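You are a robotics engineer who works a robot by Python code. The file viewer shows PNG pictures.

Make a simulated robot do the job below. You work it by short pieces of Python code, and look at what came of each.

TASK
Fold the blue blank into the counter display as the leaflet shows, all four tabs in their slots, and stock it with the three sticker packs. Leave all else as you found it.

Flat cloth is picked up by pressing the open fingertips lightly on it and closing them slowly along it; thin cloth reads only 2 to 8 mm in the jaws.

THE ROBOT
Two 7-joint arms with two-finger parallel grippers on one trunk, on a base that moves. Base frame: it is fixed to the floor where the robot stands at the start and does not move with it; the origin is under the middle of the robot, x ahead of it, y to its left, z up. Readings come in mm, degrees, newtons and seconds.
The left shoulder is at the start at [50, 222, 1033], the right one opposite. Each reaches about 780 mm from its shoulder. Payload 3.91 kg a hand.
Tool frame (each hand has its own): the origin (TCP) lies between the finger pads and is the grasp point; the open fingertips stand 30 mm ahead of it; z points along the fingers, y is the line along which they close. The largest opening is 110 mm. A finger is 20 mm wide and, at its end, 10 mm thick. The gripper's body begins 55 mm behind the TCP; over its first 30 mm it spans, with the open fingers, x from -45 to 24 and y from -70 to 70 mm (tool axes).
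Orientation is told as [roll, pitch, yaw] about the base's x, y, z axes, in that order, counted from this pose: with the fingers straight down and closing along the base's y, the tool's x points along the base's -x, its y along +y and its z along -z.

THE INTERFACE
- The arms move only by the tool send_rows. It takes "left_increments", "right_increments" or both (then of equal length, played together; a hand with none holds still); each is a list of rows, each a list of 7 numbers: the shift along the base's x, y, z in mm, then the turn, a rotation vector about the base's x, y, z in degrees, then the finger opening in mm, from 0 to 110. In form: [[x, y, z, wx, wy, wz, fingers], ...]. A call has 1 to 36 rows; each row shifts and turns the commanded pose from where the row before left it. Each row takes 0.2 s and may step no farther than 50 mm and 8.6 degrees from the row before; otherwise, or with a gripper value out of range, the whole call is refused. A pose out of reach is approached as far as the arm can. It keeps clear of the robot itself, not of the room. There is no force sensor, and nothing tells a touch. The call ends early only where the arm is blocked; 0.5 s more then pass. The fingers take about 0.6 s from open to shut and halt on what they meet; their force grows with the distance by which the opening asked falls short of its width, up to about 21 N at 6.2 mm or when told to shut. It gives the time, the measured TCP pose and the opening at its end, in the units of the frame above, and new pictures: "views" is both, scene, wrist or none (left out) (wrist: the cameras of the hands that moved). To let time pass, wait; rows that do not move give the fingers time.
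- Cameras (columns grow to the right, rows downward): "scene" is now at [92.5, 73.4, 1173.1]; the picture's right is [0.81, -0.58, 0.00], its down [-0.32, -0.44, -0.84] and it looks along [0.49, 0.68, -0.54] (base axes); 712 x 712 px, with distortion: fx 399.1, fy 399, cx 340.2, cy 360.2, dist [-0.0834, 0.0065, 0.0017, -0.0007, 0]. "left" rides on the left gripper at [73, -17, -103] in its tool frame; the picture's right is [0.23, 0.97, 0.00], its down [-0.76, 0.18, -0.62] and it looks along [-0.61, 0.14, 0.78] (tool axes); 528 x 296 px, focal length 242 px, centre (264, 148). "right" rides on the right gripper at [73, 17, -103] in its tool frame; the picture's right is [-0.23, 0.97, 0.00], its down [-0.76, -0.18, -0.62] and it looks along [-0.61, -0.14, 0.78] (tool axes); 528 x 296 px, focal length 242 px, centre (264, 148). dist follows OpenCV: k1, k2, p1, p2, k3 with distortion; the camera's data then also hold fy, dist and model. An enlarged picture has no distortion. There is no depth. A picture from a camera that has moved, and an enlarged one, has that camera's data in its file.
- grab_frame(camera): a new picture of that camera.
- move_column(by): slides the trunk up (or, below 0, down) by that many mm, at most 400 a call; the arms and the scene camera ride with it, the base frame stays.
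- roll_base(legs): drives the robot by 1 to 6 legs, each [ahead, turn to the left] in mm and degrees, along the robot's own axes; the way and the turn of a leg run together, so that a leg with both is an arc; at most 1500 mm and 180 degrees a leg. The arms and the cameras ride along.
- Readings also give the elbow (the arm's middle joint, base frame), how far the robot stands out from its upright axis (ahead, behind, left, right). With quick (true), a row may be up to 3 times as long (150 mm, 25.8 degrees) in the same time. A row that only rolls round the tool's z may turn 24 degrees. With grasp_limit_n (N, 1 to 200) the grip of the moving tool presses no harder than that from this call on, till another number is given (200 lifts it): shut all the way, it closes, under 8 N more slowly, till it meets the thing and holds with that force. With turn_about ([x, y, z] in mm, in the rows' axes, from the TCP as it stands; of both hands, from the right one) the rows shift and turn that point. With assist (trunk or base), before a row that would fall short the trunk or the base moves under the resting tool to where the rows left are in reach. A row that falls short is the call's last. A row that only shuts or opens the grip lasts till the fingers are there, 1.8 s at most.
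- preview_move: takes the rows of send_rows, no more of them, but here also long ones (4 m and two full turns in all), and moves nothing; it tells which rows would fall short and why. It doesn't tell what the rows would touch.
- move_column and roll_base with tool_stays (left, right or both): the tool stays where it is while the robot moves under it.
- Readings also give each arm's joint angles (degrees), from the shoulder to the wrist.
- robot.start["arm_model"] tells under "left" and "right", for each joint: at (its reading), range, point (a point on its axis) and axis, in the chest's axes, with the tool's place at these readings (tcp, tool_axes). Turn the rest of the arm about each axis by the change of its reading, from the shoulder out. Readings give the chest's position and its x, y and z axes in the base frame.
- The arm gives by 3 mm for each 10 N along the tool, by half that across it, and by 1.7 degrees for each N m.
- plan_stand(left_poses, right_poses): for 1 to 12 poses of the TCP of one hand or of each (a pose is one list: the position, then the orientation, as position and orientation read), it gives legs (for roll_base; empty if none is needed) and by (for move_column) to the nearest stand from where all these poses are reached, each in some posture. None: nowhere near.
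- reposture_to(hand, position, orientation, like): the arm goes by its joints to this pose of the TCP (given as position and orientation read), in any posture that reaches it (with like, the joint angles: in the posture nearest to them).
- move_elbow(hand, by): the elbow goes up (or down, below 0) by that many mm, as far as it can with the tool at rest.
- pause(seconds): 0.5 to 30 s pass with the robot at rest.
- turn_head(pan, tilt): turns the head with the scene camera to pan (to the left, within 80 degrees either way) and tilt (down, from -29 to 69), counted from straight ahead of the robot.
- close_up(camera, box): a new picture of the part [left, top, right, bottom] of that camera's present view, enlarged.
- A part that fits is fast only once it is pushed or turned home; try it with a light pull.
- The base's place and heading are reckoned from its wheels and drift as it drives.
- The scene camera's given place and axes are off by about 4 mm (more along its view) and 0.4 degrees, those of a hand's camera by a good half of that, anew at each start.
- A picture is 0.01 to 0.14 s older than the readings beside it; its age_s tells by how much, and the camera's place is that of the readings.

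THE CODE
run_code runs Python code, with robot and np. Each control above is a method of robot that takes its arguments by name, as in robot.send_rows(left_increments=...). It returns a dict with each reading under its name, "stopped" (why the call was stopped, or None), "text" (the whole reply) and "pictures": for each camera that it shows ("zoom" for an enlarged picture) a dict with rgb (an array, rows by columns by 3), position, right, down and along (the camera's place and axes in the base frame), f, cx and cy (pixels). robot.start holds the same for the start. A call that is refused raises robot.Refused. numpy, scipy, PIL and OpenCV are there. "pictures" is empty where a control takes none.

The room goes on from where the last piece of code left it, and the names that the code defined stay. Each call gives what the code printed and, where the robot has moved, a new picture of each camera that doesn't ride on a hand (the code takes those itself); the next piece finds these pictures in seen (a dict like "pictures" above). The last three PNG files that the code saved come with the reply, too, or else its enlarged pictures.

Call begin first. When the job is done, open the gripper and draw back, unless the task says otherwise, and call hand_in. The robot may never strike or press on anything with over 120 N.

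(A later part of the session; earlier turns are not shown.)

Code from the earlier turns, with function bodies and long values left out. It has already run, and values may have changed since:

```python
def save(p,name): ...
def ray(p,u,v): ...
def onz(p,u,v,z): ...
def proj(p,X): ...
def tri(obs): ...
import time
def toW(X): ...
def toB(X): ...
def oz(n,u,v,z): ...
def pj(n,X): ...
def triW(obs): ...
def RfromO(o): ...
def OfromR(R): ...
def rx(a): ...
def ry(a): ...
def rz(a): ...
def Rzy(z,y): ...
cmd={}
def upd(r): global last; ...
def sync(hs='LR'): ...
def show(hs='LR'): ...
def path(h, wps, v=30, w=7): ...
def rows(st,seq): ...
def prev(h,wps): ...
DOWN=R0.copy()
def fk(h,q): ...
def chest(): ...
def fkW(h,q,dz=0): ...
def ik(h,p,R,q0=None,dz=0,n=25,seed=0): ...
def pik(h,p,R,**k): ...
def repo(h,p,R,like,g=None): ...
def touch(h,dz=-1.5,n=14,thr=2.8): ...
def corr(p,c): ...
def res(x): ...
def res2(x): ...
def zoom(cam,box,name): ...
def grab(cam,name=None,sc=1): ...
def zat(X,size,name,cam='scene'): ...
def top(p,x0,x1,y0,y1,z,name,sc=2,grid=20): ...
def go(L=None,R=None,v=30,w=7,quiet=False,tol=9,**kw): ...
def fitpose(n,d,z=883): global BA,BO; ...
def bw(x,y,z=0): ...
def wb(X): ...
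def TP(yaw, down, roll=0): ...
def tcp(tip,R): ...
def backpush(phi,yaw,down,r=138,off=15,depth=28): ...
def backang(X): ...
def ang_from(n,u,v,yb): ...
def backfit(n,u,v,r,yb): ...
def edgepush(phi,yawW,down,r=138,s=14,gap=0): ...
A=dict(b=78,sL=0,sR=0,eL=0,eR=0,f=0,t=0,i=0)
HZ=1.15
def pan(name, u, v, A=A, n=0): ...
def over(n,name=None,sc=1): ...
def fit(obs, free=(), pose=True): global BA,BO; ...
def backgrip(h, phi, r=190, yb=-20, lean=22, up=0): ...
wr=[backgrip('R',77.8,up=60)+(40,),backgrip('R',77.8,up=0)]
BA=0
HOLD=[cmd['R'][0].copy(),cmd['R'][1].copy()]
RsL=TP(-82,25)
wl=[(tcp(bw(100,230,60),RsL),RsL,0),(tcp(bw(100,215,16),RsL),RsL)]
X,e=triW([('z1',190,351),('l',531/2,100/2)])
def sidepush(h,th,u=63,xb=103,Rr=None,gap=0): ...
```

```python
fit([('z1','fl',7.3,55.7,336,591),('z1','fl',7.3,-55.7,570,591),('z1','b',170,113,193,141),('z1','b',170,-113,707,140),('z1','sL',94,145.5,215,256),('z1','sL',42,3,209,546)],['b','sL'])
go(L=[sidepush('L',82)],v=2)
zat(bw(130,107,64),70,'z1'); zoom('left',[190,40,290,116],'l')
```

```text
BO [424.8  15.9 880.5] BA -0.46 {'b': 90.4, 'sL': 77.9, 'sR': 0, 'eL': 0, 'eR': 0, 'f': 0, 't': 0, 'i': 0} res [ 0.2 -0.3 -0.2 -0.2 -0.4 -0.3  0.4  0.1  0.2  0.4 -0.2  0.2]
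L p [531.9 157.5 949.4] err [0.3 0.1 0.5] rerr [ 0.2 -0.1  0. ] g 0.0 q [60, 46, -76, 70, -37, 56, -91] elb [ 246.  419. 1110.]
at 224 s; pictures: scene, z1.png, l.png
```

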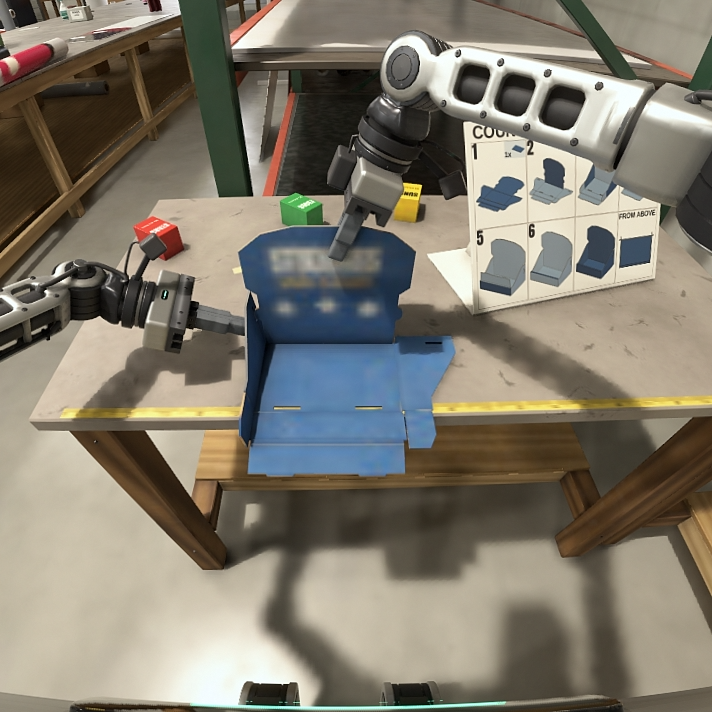

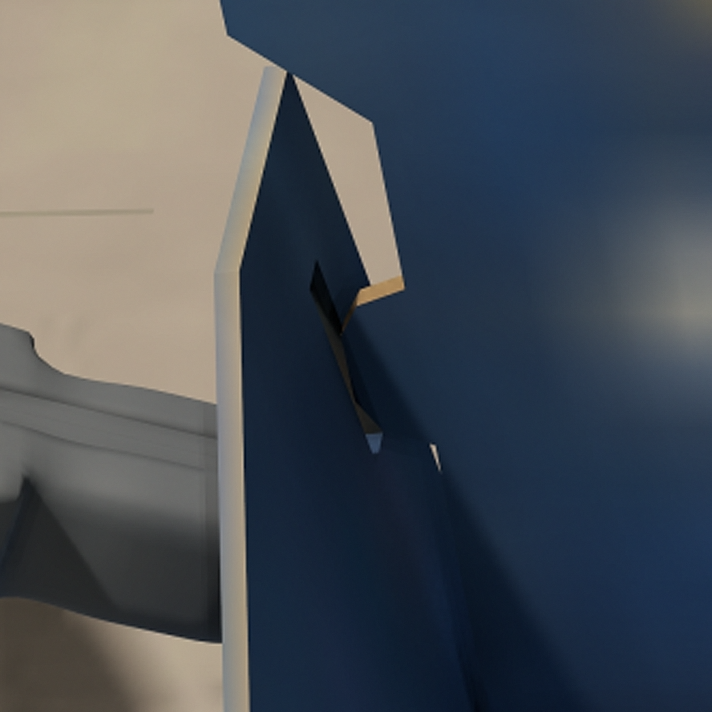

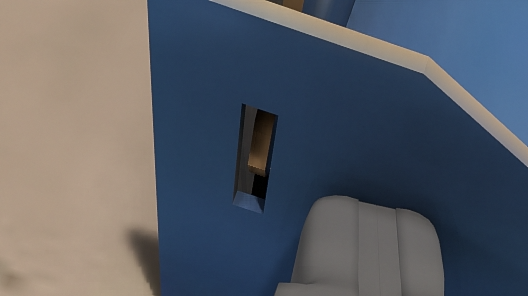

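```python
go(L=[sidepush('L',86)],v=1.5)
zoom('left',[190,40,290,116],'l0')
go(L=[sidepush('L',91)],v=1.5)
upd(robot.pause(seconds=0.5)); show()
zat(bw(130,107,64),90,'z1'); zoom('left',[190,40,290,116],'l')
```

```text
L p [532.1 153.8 948.4] err [ 0.6  0.8 -1. ] rerr [ 0.1 -0.1  0.2] g 0.0 q [60, 46, -77, 70, -37, 55, -91] elb [ 249.  421. 1110.]
L p [531.8 149.8 949.9] err [0.3 2.3 0.3] rerr [ 0.2 -0.1  0.3] g 0.0 q [60, 46, -77, 71, -38, 54, -90] elb [ 248.  419. 1110.]
L p [531.8 149.7 949.9] err [0.3 2.1 0.3] rerr [ 0.2 -0.1  0.3] g 0.0 q [60, 46, -77, 71, -38, 54, -90] elb [ 251.  420. 1107.]
R p [ 555.9   -6.2 1072.5] err [ 1.6 -1.2  2.8] rerr [ 0.2 -0.2 -0.3] g 2.4 q [96, 13, -94, 60, 112, -75, -46] elb [ 343. -270. 1241.]
at 226 s; pictures: scene, l0.png, z1.png, l.png
```

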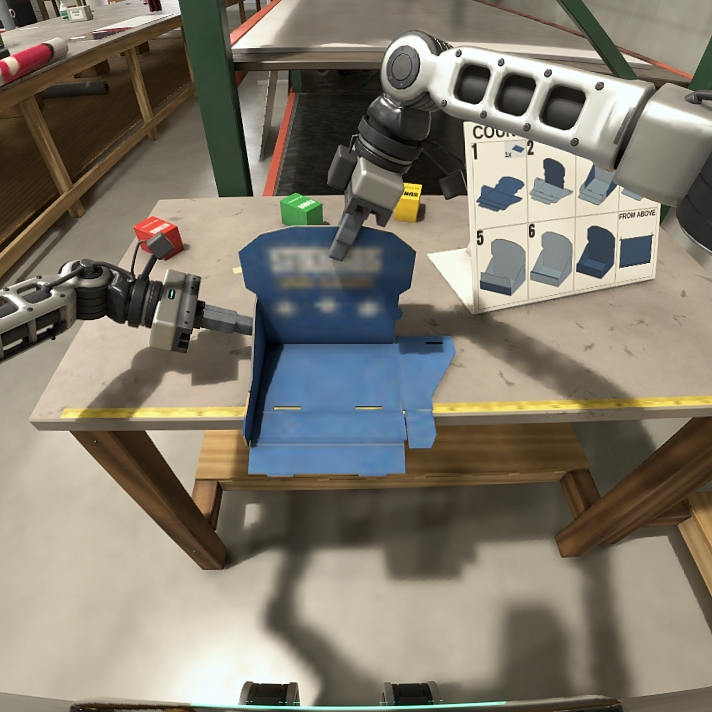

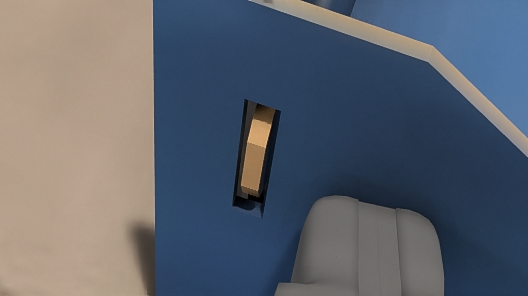

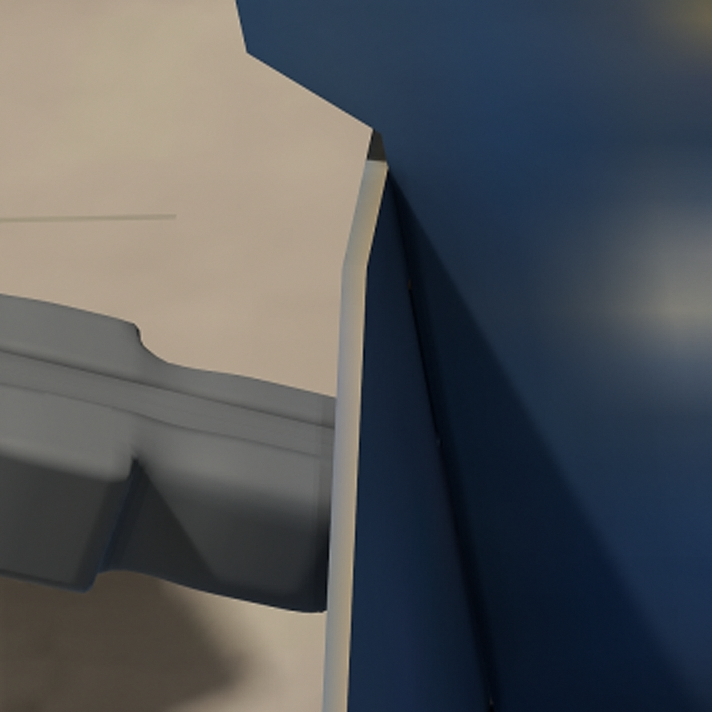

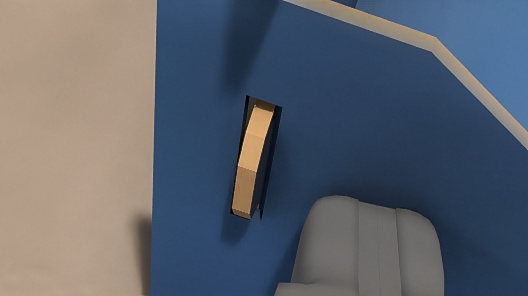

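```python
go(L=[sidepush('L',91,gap=13)],v=2)
upd(robot.pause(seconds=1))
zat(bw(130,107,64),90,'z1'); zoom('left',[170,20,310,126],'l')
```

```text
L p [532.3 159.2 950.3] err [ 0.7 -1.4  0.4] rerr [ 0.  -0.1  0. ] g 0.0 q [60, 46, -76, 70, -37, 56, -91] elb [ 246.  422. 1108.]
at 229 s; pictures: scene, z1.png, l.png
```

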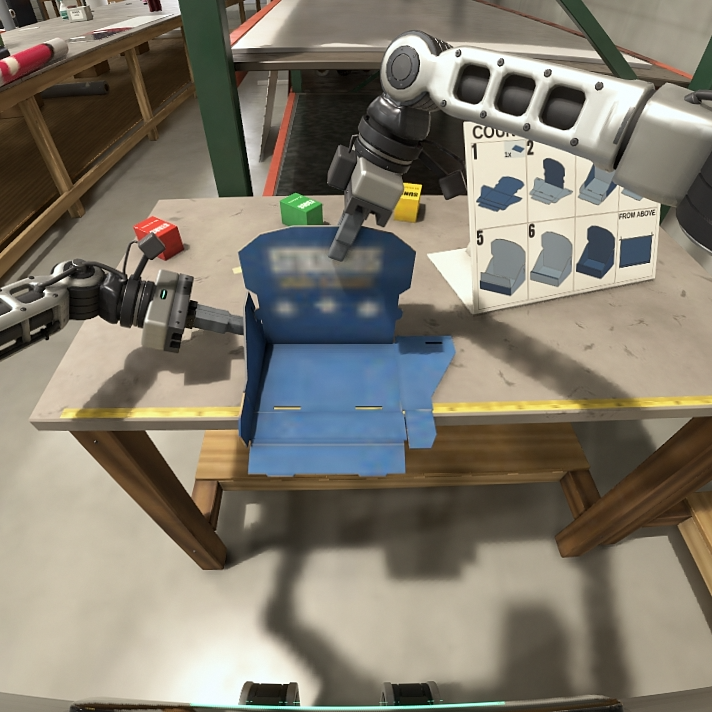

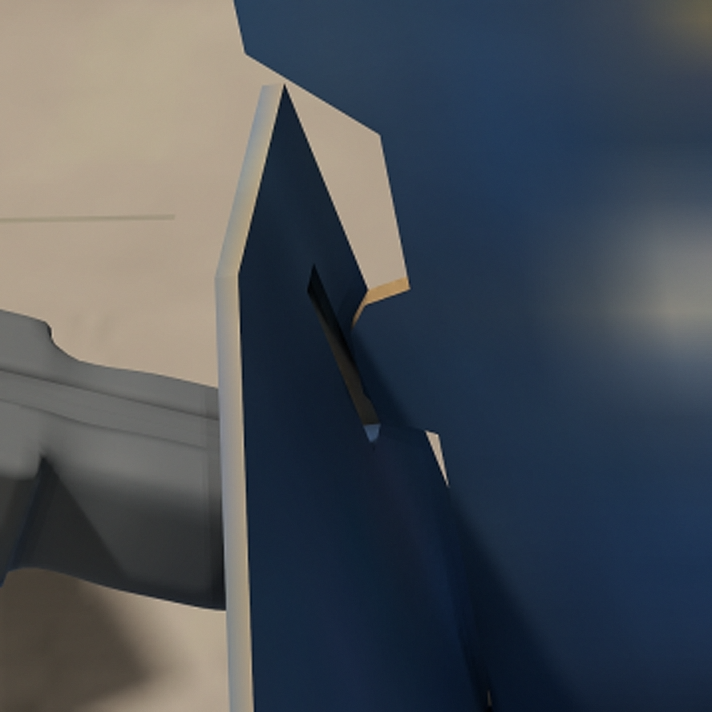

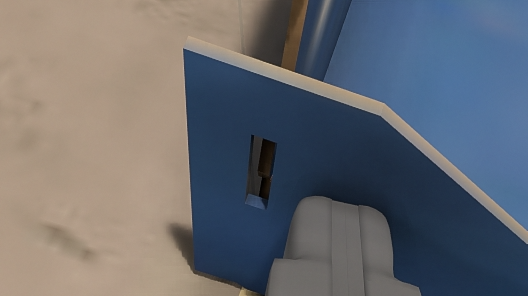

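```python
go(L=[sidepush('L',t,u=64) for t in (72,62,52,44,36)],v=4)
upd(robot.pause(seconds=1))
zat([520,60,950],340,'z1'); grab('left','l',2)
```

```text
L p [531.2 199.6 923.7] err [-0.7 -0.4  0.4] rerr [ 0.  -0.1  0.2] g 0.0 q [57, 46, -74, 61, -35, 62, -98] elb [ 240.  422. 1099.]
at 234 s; pictures: scene, z1.png, l.png
```

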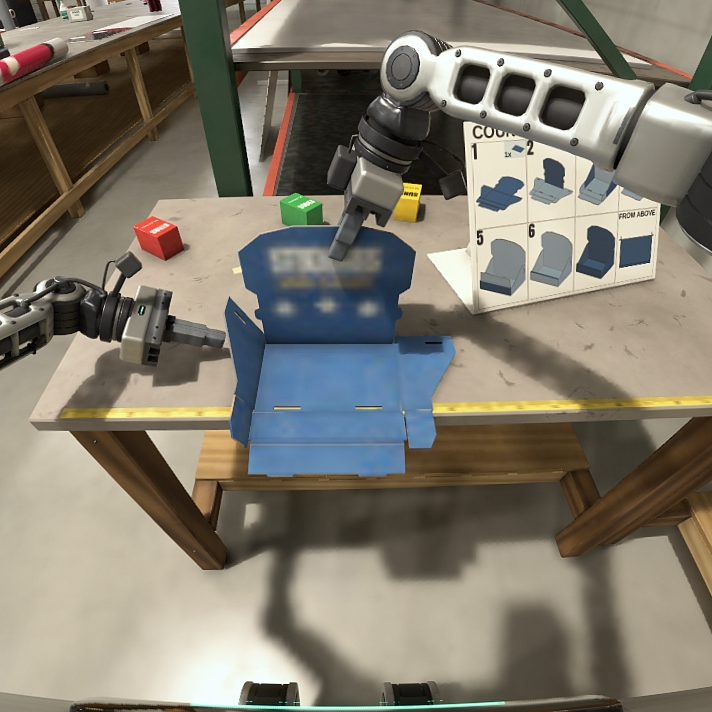

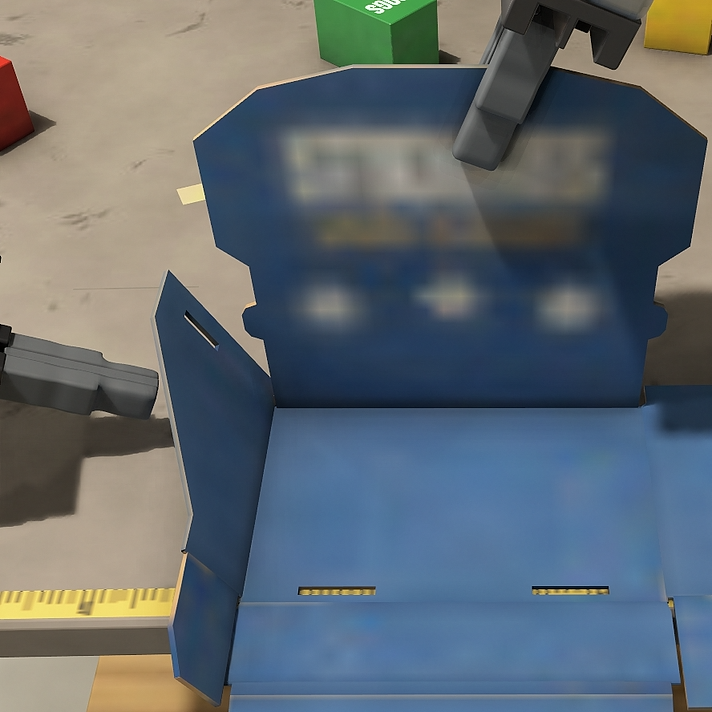

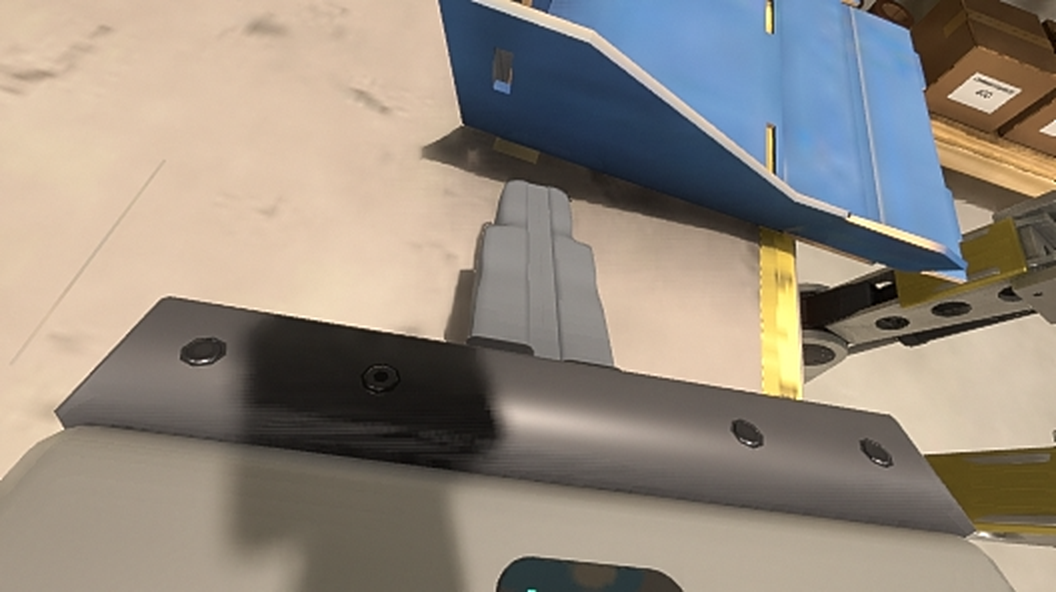

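```python
fit([('z1','sL',94,145.5,169,269),('z1','sL',42,3,187,552)],['sL'],pose=False)
go(L=[sidepush('L',t,u=64) for t in (50,60,70,78)],v=6)
go(L=[sidepush('L',t,u=63) for t in (84,92)],v=2)
zoom('left',[190,40,290,116],'l0')
for i in range(3): robot.pause(seconds=30)
go(L=[sidepush('L',t,u=64) for t in (85,72,62,52,44)],v=4)
upd(robot.pause(seconds=1))
zat([520,60,950],340,'z1')
```

```text
BO [424.8  15.9 880.5] BA -0.46 {'b': 90.4, 'sL': 62.1, 'sR': 0, 'eL': 0, 'eR': 0, 'f': 0, 't': 0, 'i': 0} res [ 0.5  0.7 -0.6 -0.3]
L p [533.1 161.5 949. ] err [ 1.5 -0.5  0. ] rerr [ 0.2 -0.1  0.1] g 0.0 q [61, 46, -78, 70, -36, 56, -92] elb [ 247.  425. 1110.]
L p [532.8 149.2 950. ] err [1.3 2.7 0.4] rerr [ 0.1 -0.2  0.5] g 0.0 q [61, 46, -78, 71, -37, 54, -90] elb [ 252.  422. 1113.]
L p [533.4 192.5 930.2] err [ 1.5 -1.8 -0.1] rerr [ 0.  -0.1  0. ] g 0.0 q [58, 46, -76, 63, -35, 61, -97] elb [ 244.  424. 1102.]
at 332 s; pictures: scene, l0.png, z1.png
```

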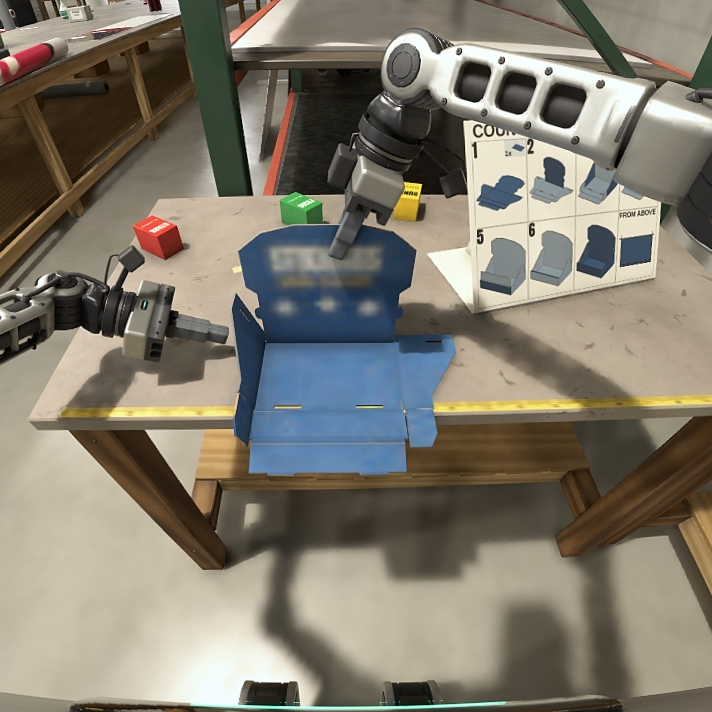

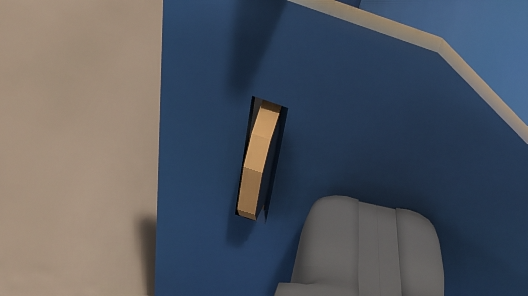

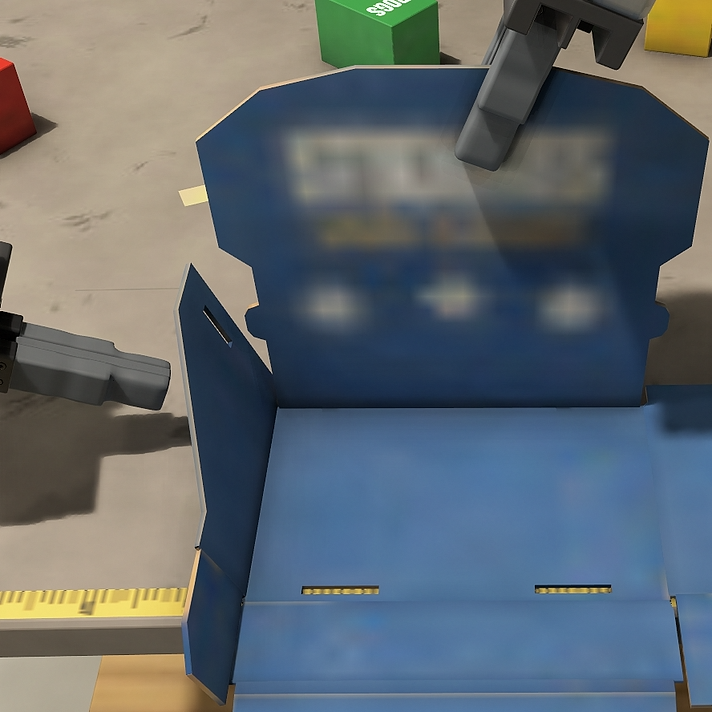

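```python
fit([('z1','fl',7.3,55.7,340,590),('z1','fl',7.3,-55.7,573,589),('z1','b',170,113,196,142),('z1','b',170,-113,709,141),('z1','sL',94,145.5,191,262),('z1','sL',42,3,200,548)],['b','sL'])
```

```text
BO [425.7  14.7 880.5] BA -0.29 {'b': 90.7, 'sL': 68.9, 'sR': 0, 'eL': 0, 'eR': 0, 'f': 0, 't': 0, 'i': 0} res [ 0.1 -0.4 -0.2 -0.1 -0.4 -0.1  0.4 -0.1  0.4  0.8 -0.3 -0.1]
at 332 s; pictures: none, as the robot has not moved
```

```python
t0=time.time()
robot.pause(seconds=30)
zat([520,60,950],340,'z0')
go(L=[sidepush('L',t,u=64) for t in (50,60,70,78)],v=6)
go(L=[sidepush('L',t,u=63) for t in (84,90.5)],v=2)
for i in range(6): robot.pause(seconds=30)
go(L=[sidepush('L',t,u=64) for t in (85,72,62,52)],v=4)
upd(robot.pause(seconds=1))
zat([520,60,950],340,'z1'); print(time.time()-t0)
```

```text
L p [532.1 159.5 949.9] err [-0.  -1.5  0.9] rerr [ 0.  -0.1 -0.1] g 0.0 q [60, 46, -76, 70, -37, 56, -91] elb [ 248.  422. 1109.]
L p [531.2 149.7 948.8] err [-0.8  2.5 -0.8] rerr [ 0.2 -0.1  0.1] g 0.0 q [60, 45, -77, 70, -38, 54, -90] elb [ 249.  420. 1107.]
L p [532.5 184.7 936.1] err [ 0.3 -2.2 -0.2] rerr [ 0.1 -0.1  0.1] g 0.0 q [58, 46, -75, 65, -36, 60, -95] elb [ 244.  424. 1100.]
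384.18434953689575
at 549 s; pictures: scene, z0.png, z1.png
```

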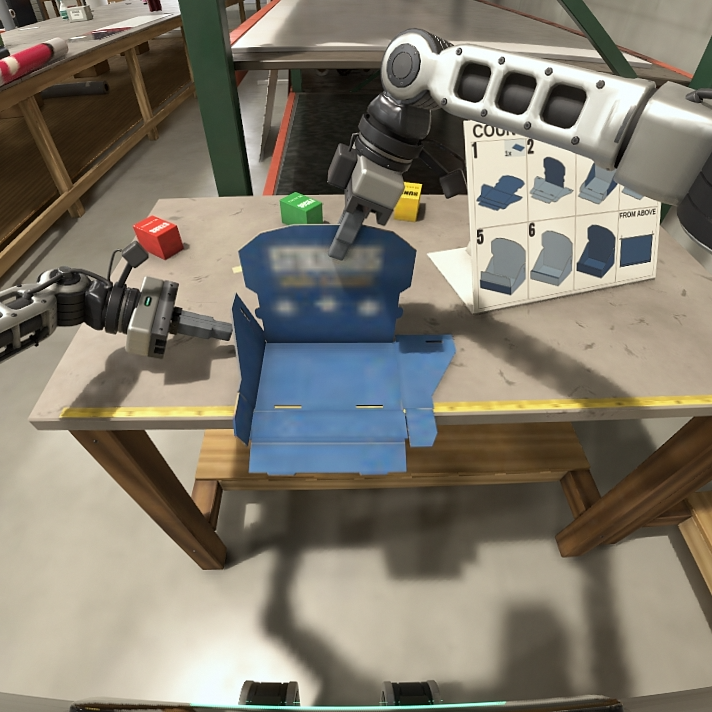

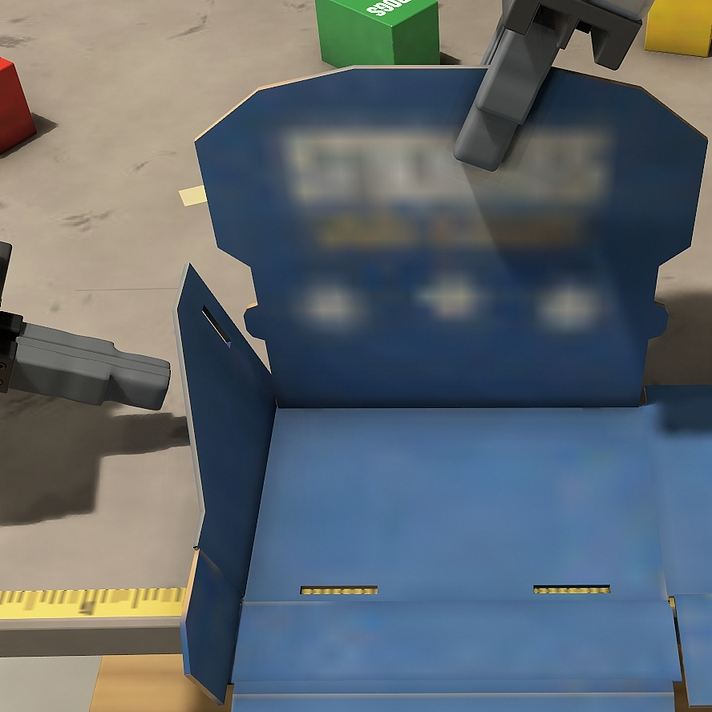

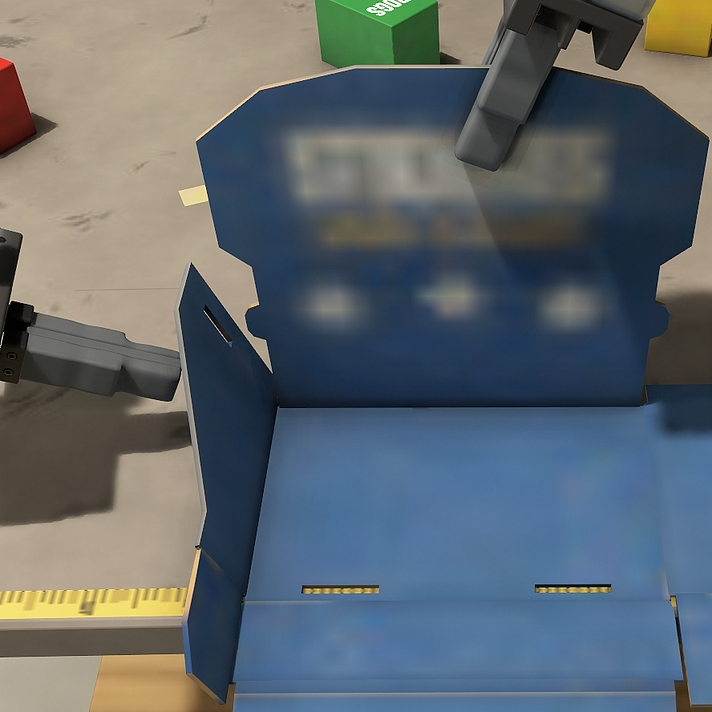

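```python
go(L=[(cmd['L'][0]+[0,60,30],),([500,260,1080],TP(-90,50),40)],v=25)
go(R=[backgrip('R',81)],v=6,w=2)
go(R=[(None,None,36)])
go(R=[backgrip('R',81,up=70)],v=15)
RsR=TP(82,25)
wr=[([470,-200,1130],rz(20)@DOWN,0),([470,-230,1100],rz(-70)@DOWN),([490,-260,1020],RsR)]
prev('R',wr)
pik('R',tcp(bw(100,-215,16),RsR),RsR)
zat([520,15,950],480,'z1')
```

```text
L p [ 498.3  258.4 1080.4] err [-1.7 -1.6  0.4] rerr [ 0.2 -0.2 -0.1] g 40.1 q [85, 59, -80, 80, -56, 80, -70] elb [ 222.  468. 1205.]
R p [ 585.8   -7.4 1070.7] err [ 0.2 -1.2  1.4] rerr [ 0.2 -0.1  0.2] g 2.4 q [93, -4, -91, 22, 116, -90, -62] elb [ 344. -183. 1232.]
R p [ 585.8   -6.  1068.2] err [ 0.2  0.1 -1.1] rerr [ 0.1 -0.  -0.3] g 36.3 q [93, -4, -91, 22, 116, -90, -62] elb [ 346. -185. 1230.]
STOPPED None ['right hand out of reach, approached as far as the arm can: row 4 (row 4: the arm is stretched; short by 8.0 mm and 0.0 degrees)']
t: 555.0
left_position: [287.7, 719.3, 1080.3]
left_orientation: [-0.3, 39.9, 107.3]
left_gripper_width: 40.1
left_joint angles: [85.3, 58.9, -80.5, 80.0, -56.0, 80.4, -70.5]
left_elbow: [-38.9, 835.7, 1204.8]
right_position: [461.0, 478.4, 1114.7]
right_orientation: [9.6, -21.9, 103.3]
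right_gripper_width: 36.3
right_joint angles: [97.6, -7.2, -89.1, 11.5, 115.6, -97.4, -66.1]
right_elbow: [264.6, 265.1, 1253.1]
right hand out of reach, approached as far as the arm can: row 4 (row 4: the arm is stretched; short by 8.0 mm and 0.0 degrees)
right joints allow a turn about the tool's z of: [240.0, -100.0]
trunk travel left (down, up): [-455.0, 27.0]
robot x, y, heading: [-110.0, 323.2, 16.9]
stands out: [665.0, 293.0, 528.0, 293.0]
chest position: [-108.7, 324.1, 1212.9]
chest axes: [[0.9557, 0.2943, -0.0001], [-0.2943, 0.9557, 0.0], [0.0, 0.0, 1.0]]
head pan, tilt: [0.0, 47.9]
R p [ 591.3  -23.5 1114.7] err [ -4.3   8.9 -18.7] rerr [ 0.2 -0.1 -0.3] g 36.3 q [98, -7, -89, 12, 116, -97, -66] elb [ 340. -168. 1253.]
Traceback (most recent call last):
  File "code67", line 5, in <module>
    go(R=[backgrip('R',81,up=70)],v=15)
    ~~^^^^^^^^^^^^^^^^^^^^^^^^^^^^^^^^^
  File "code31", line 15, in go
    print('STOPPED',r['stopped'],extra); print(r['text']); show(''.join(S)); sync(''.join(S)); raise RuntimeError('stopped')
                                                                                               ^^^^^^^^^^^^^^^^^^^^^^^^^^^^^
RuntimeError: stopped
at 555 s; pictures: scene
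```

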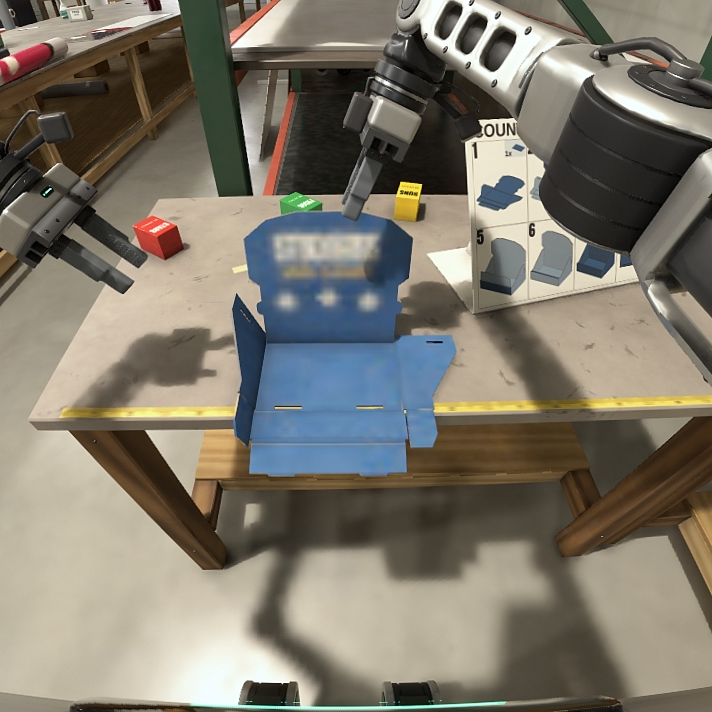

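```python
go(R=[([588,-70,1122],),([520,-170,1130],)],v=20)
wr=[([440,-220,1130],rz(10)@DOWN,0)]
go(R=wr,L=[([450,280,1100],)])
r=robot.roll_base(legs=[[50,0]]); upd(r); sync(); print(r['stopped'],r['robot x, y, heading'])
r=robot.turn_head(pan=0,tilt=52); upd(r)
zat([520,15,950],480,'z1')
```

```text
R p [ 519.9 -171.5 1128.1] err [-0.1 -1.5 -1.9] rerr [-0.  -0.   0.1] g 36.3 q [100, 36, -90, 69, 119, -92, -52] elb [ 297. -383. 1257.]
L p [ 450.7  277.7 1100.1] err [ 0.7 -2.3  0.1] rerr [ 0.1 -0.2 -0. ] g 40.1 q [86, 69, -80, 92, -54, 81, -68] elb [ 180.  492. 1208.]
R p [ 439.5 -221.  1130.5] err [-0.5 -1.   0.5] rerr [-0.1 -0.1  0.2] g 0.1 q [116, 48, -104, 101, 108, -92, 41] elb [ 244. -433. 1303.]
None [-63.9, 338.2, 17.0]
at 562 s; pictures: scene, z1.png
```

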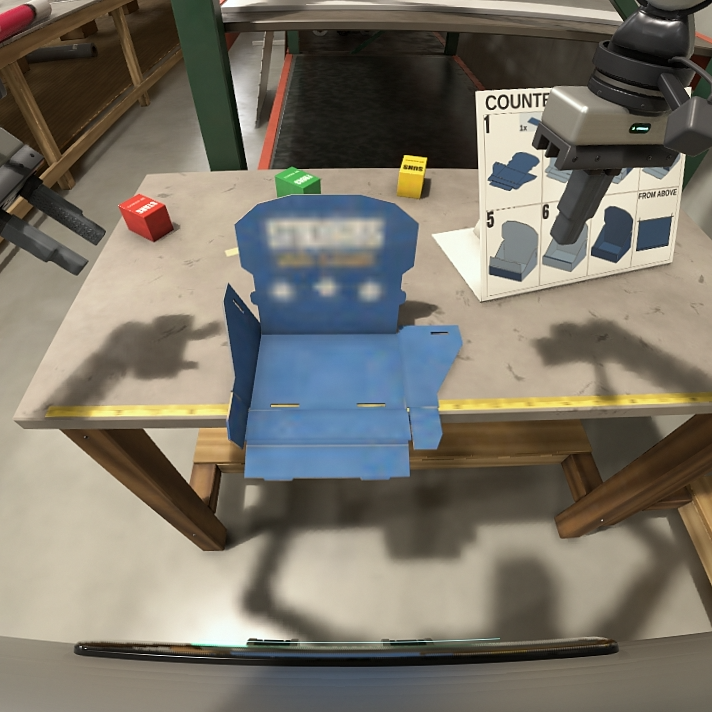

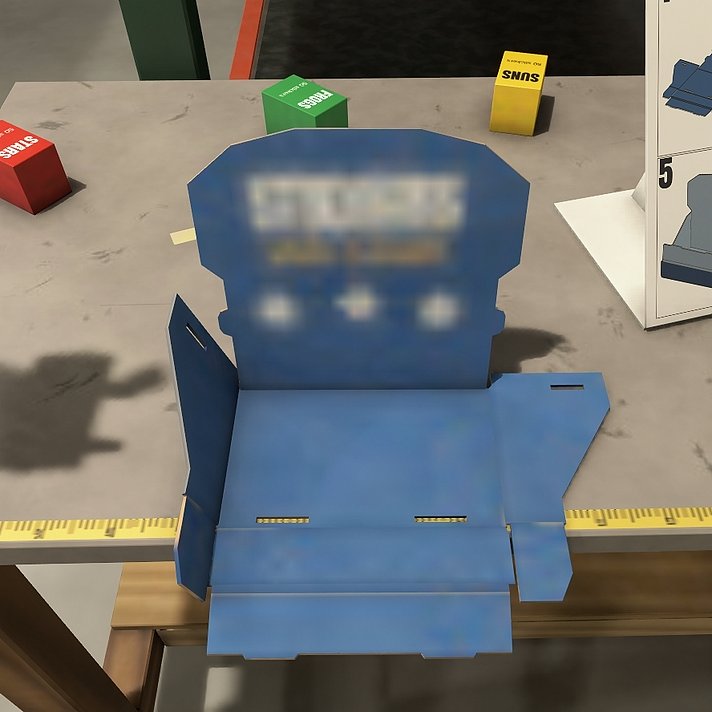

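```python
fit([('z1','fl',7.3,55.7,283,520),('z1','fl',7.3,-55.7,441,519),('z1','b',170,113,188,184),('z1','b',170,-113,530,184),('z1','sL',94,145.5,177,294),('z1','sR',94,145.5,601,373)],['b','sL'])
def backgripL(phi,r=190,yb=15,lean=22,up=0):
    p_,R_=backgrip('L',phi,r,yb,lean,up); return (p_,R_@rz(180))
RsR=TP(82,25)
wl=[backgripL(A['b'],up=60)+(36,),backgripL(A['b'])]
wr=[([480,-240,1100],rz(-50)@DOWN),([500,-250,1020],RsR),(tcp(bw(100,-215,16),RsR),RsR)]
prev('L',wl);prev('R',wr)
pik('R',*wr[-1]);
```

```text
BO [425.8  13.7 880.5] BA -0.16 {'b': 78.6, 'sL': 68.7, 'sR': 0, 'eL': 0, 'eR': 0, 'f': 0, 't': 0, 'i': 0} res [-0.  -0.3 -0.1 -0.1 -1.   0.1  0.6 -0.9  0.1  0.2  0.4  0.4]
L every row is in reach
R every row is in reach
R margin 52 [38, 53, -54, 75, -46, 63, -95] elb [ 226. -452. 1072.]
R margin 47 [32, 49, -40, 75, -56, 68, -91] elb [ 218. -440. 1048.]
R margin 40 [26, 43, -26, 75, -67, 75, -87] elb [ 211. -419. 1019.]
R margin 33 [22, 36, -14, 75, 103, -82, 96] elb [ 209. -395.  997.]
at 562 s; pictures: scene
```

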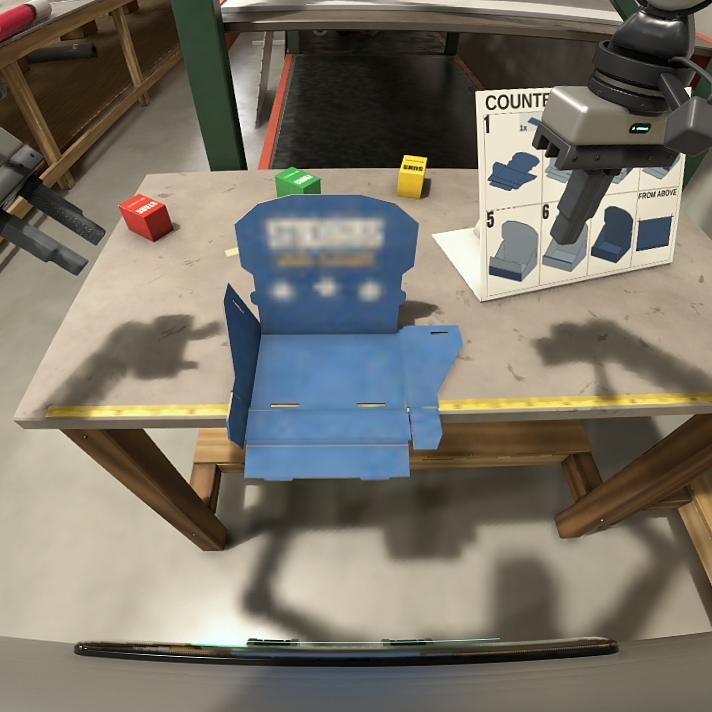

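```python
go(R=[([430,-260,1170],)],quiet=True)
o=pik('R',[430,-260,1150],TP(82,50),q0=[86,69,-80,92,-54,81,-68])
repo('R',[430,-260,1150],TP(82,50),o[0][1])
go(L=[([500,130,1150],TP(-90,65))]+wl[:1],R=[([500,-250,1000],RsR),(tcp(bw(100,-218,16),RsR),RsR)],v=25)
go(L=wl[1:],v=12)
zat([520,-40,950],480,'z1'); grab('left','l',2)
```

```text
R margin 32 [87, 80, -70, 112, -54, 79, -48] elb [ 169. -513. 1217.]
R p [ 430.2 -260.4 1148. ] err [ 0.2 -0.4 -2. ] rerr [-0.1  0.1 -0. ] g 0.1 q [92, 80, -75, 112, -53, 79, -48] elb [ 168. -511. 1213.]
L p [ 602.3   52.1 1122.5] err [-2.4  1.4  0.1] rerr [-0.3 -0.1  0.1] g 36.0 q [98, 14, -87, 49, -63, 94, -50] elb [ 394.  272. 1251.]
R p [ 522.4 -231.1  908. ] err [ 1.   0.4 -1.2] rerr [ 0.1 -0.1  0.1] g 0.1 q [57, 57, -84, 74, -26, 57, -106] elb [ 249. -464. 1121.]
L p [ 592.2   31.5 1069.3] err [-1.5  3.3  1.4] rerr [-0.2 -0.2  0.2] g 36.0 q [92, 15, -88, 55, -66, 86, -47] elb [ 395.  276. 1227.]
at 573 s; pictures: scene, z1.png, l.png
```

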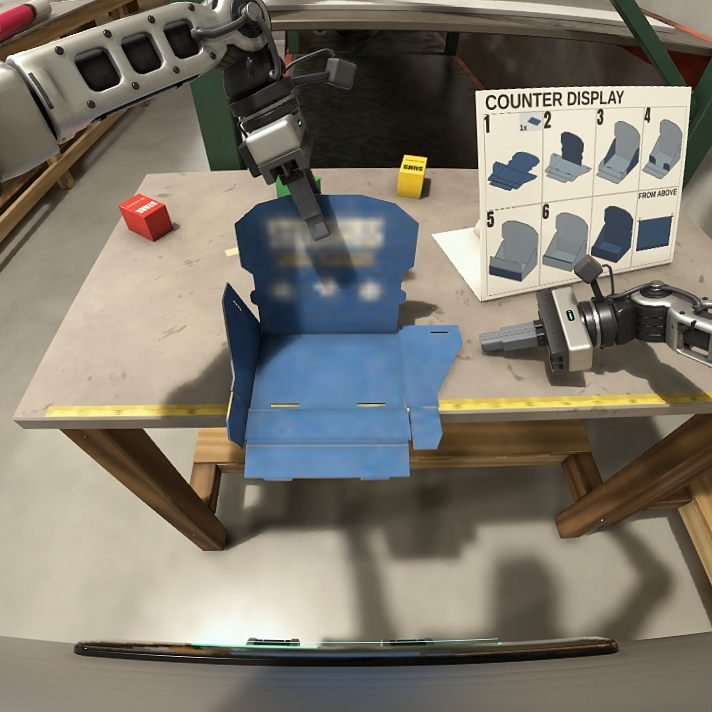

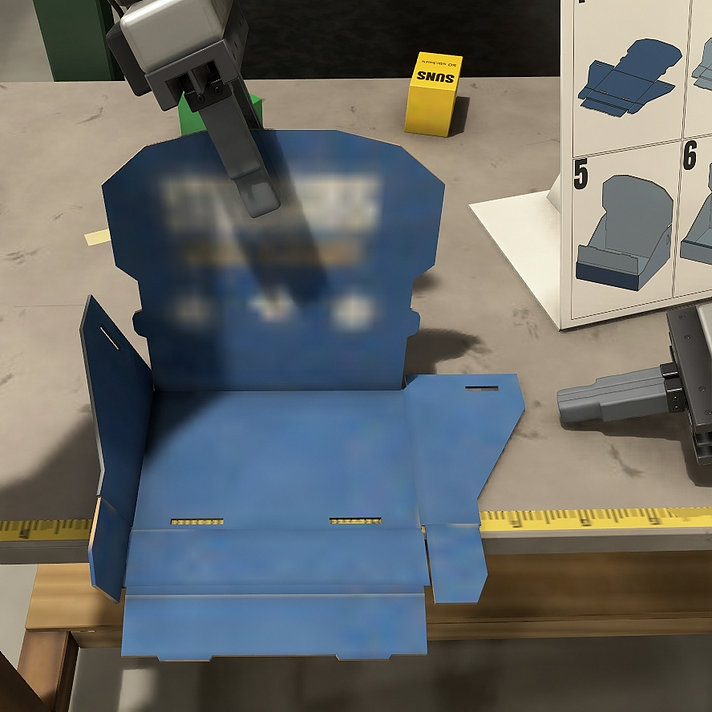

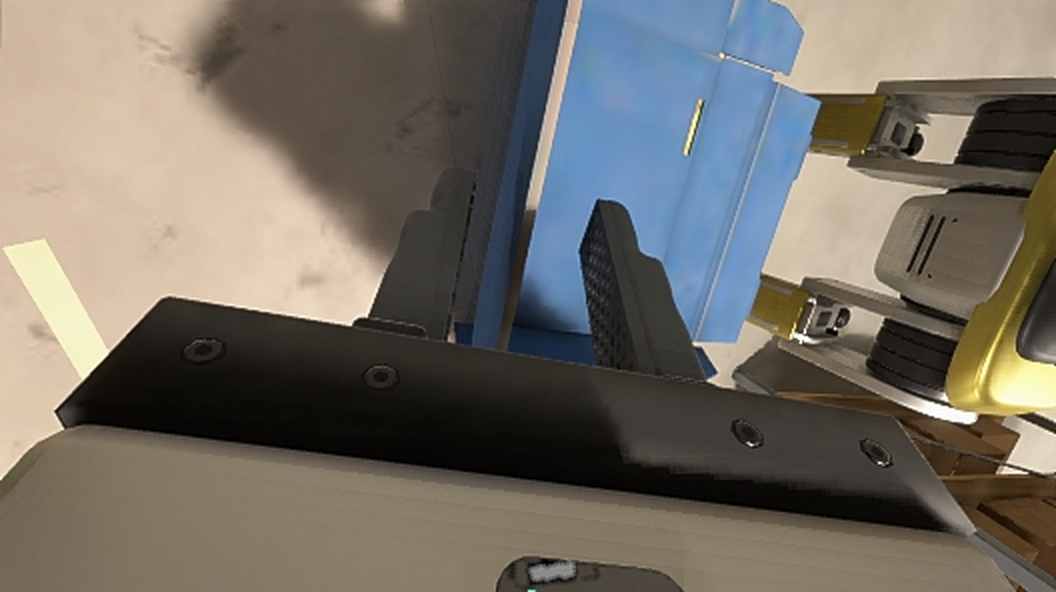

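```python
cmd['L'][0]=cmd['L'][0]+[-1.5,2,0.6]
go(L=[backgripL(A['b'])+(14,)],v=3)
go(L=[(None,None,0)]); go(L=[(None,None,0)])
go(L=[backgripL(84),backgripL(90)],v=6,w=2)
HOLD=[cmd['L'][0].copy(),cmd['L'][1].copy()]
go(L=[(HOLD[0]+[0,0,52],)],v=8)
zat([520,-80,930],420,'z1'); grab('right','r',2)
```

```text
L p [ 593.4   27.8 1067.8] err [-0.2 -0.4 -0.1] rerr [-0.2 -0.2  0.1] g 14.1 q [92, 14, -88, 54, -66, 87, -47] elb [ 400.  271. 1225.]
L p [ 593.5   27.8 1067.8] err [-0.1 -0.4 -0.1] rerr [-0.2 -0.2  0.2] g 2.2 q [92, 14, -88, 54, -66, 87, -47] elb [ 400.  271. 1225.]
L p [ 593.6   27.9 1067.8] err [-0.1 -0.3 -0.1] rerr [-0.2 -0.2  0.2] g 2.2 q [92, 14, -88, 54, -66, 87, -47] elb [ 400.  271. 1225.]
L p [ 555.7   27.1 1073.2] err [-0.4 -1.2  1.5] rerr [-0.2  0.   0.2] g 2.2 q [94, 25, -90, 81, -74, 74, -35] elb [ 383.  329. 1236.]
L p [ 556.8   27.4 1123.4] err [ 0.7 -0.9 -0.2] rerr [-0.2  0.1  0.1] g 2.2 q [99, 24, -88, 79, -70, 79, -35] elb [ 379.  324. 1260.]
at 578 s; pictures: scene, z1.png, r.png
```

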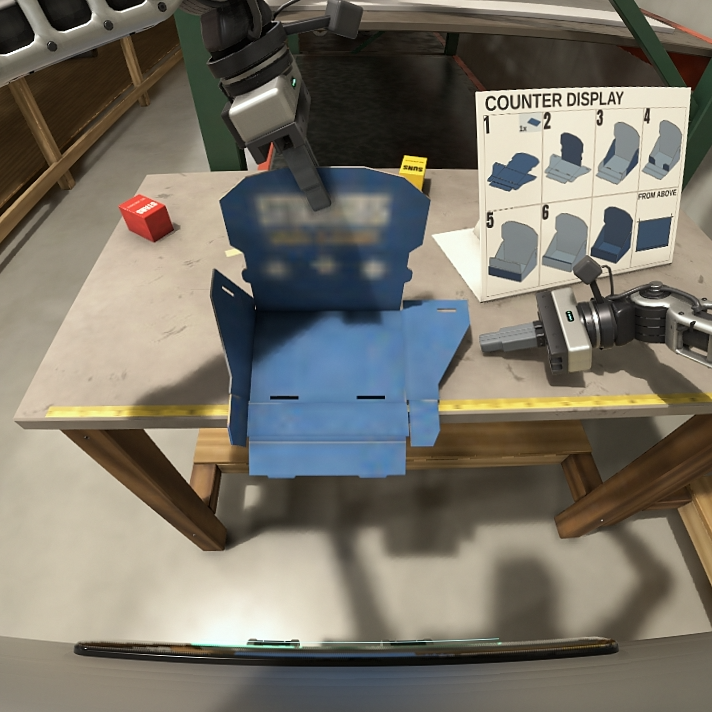

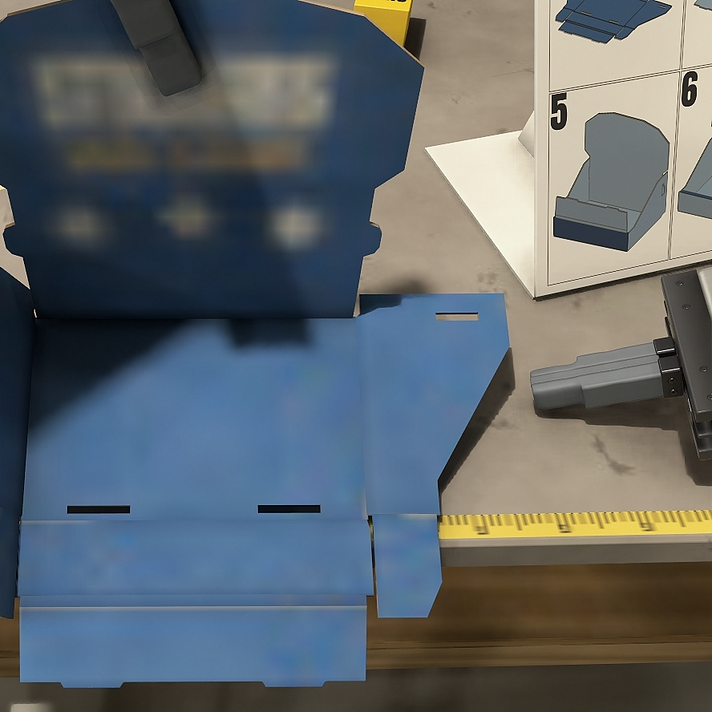

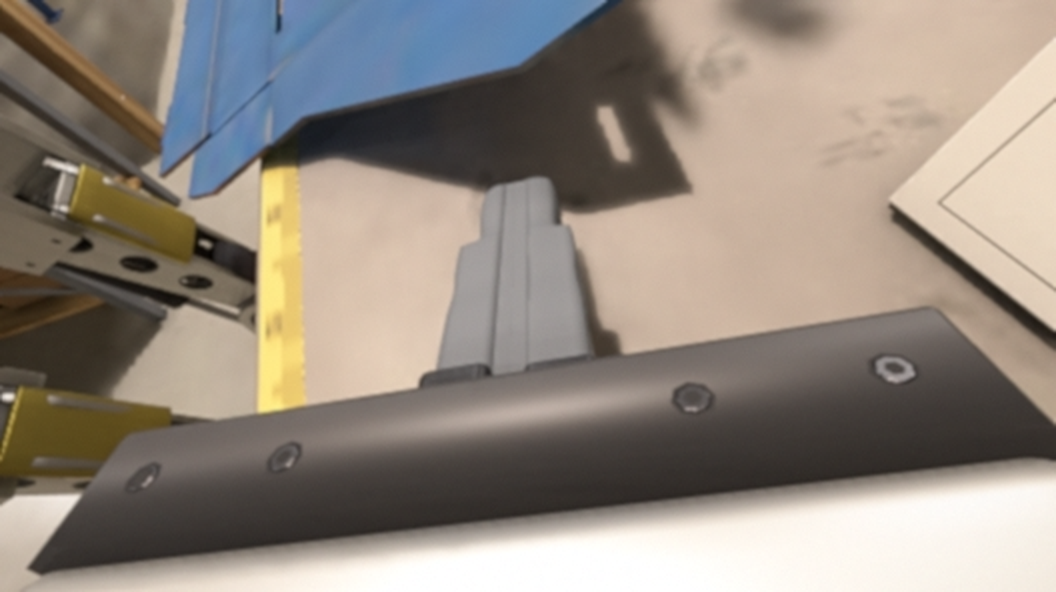

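```python
X,e=triW([('z1',511,347),('r',523/2,64/2)]);print(wb(X),e)
assert wb(X)[2]>38
go(R=[(tcp(bw(104,-167,16),RsR),RsR)],v=8)
go(L=[(HOLD[0]+[0,0,-1.5],)],v=5)
go(R=[sidepush('R',t,u=u) for t,u in [(28,67),(36,66),(44,65),(52,64),(60,63),(68,63),(80,63)]],v=5)
robot.pause(seconds=6)
zat([520,-20,950],380,'z0')
go(R=[sidepush('R',t,u=64) for t in (70,60,50,42)],v=6)
upd(robot.pause(seconds=0.5))
zat([520,-20,950],380,'z1')
```

```text
[ 110.8 -194.4   48.4] [3.0, 3.0]
R p [ 526.7 -179.5  911. ] err [1.2 1.1 1.8] rerr [ 0.1 -0.1  0.2] g 0.1 q [57, 54, -84, 79, -29, 50, -101] elb [ 262. -453. 1114.]
L p [ 555.6   24.9 1073.1] err [-0.5 -3.4  2.9] rerr [-0.6  0.1 -0.1] g 2.2 q [94, 25, -90, 81, -74, 74, -35] elb [ 382.  328. 1236.]
R p [ 530.9 -133.   948.8] err [-0.1 -1.8  0.3] rerr [-0.1 -0.  -0.1] g 0.1 q [63, 52, -86, 86, -33, 43, -91] elb [ 275. -448. 1126.]
R p [ 530.2 -167.2  929.3] err [-0.7  0.2  0.7] rerr [ 0.  0. -0.] g 0.1 q [59, 54, -84, 82, -31, 48, -96] elb [ 263. -451. 1117.]
at 594 s; pictures: scene, z0.png, z1.png
```

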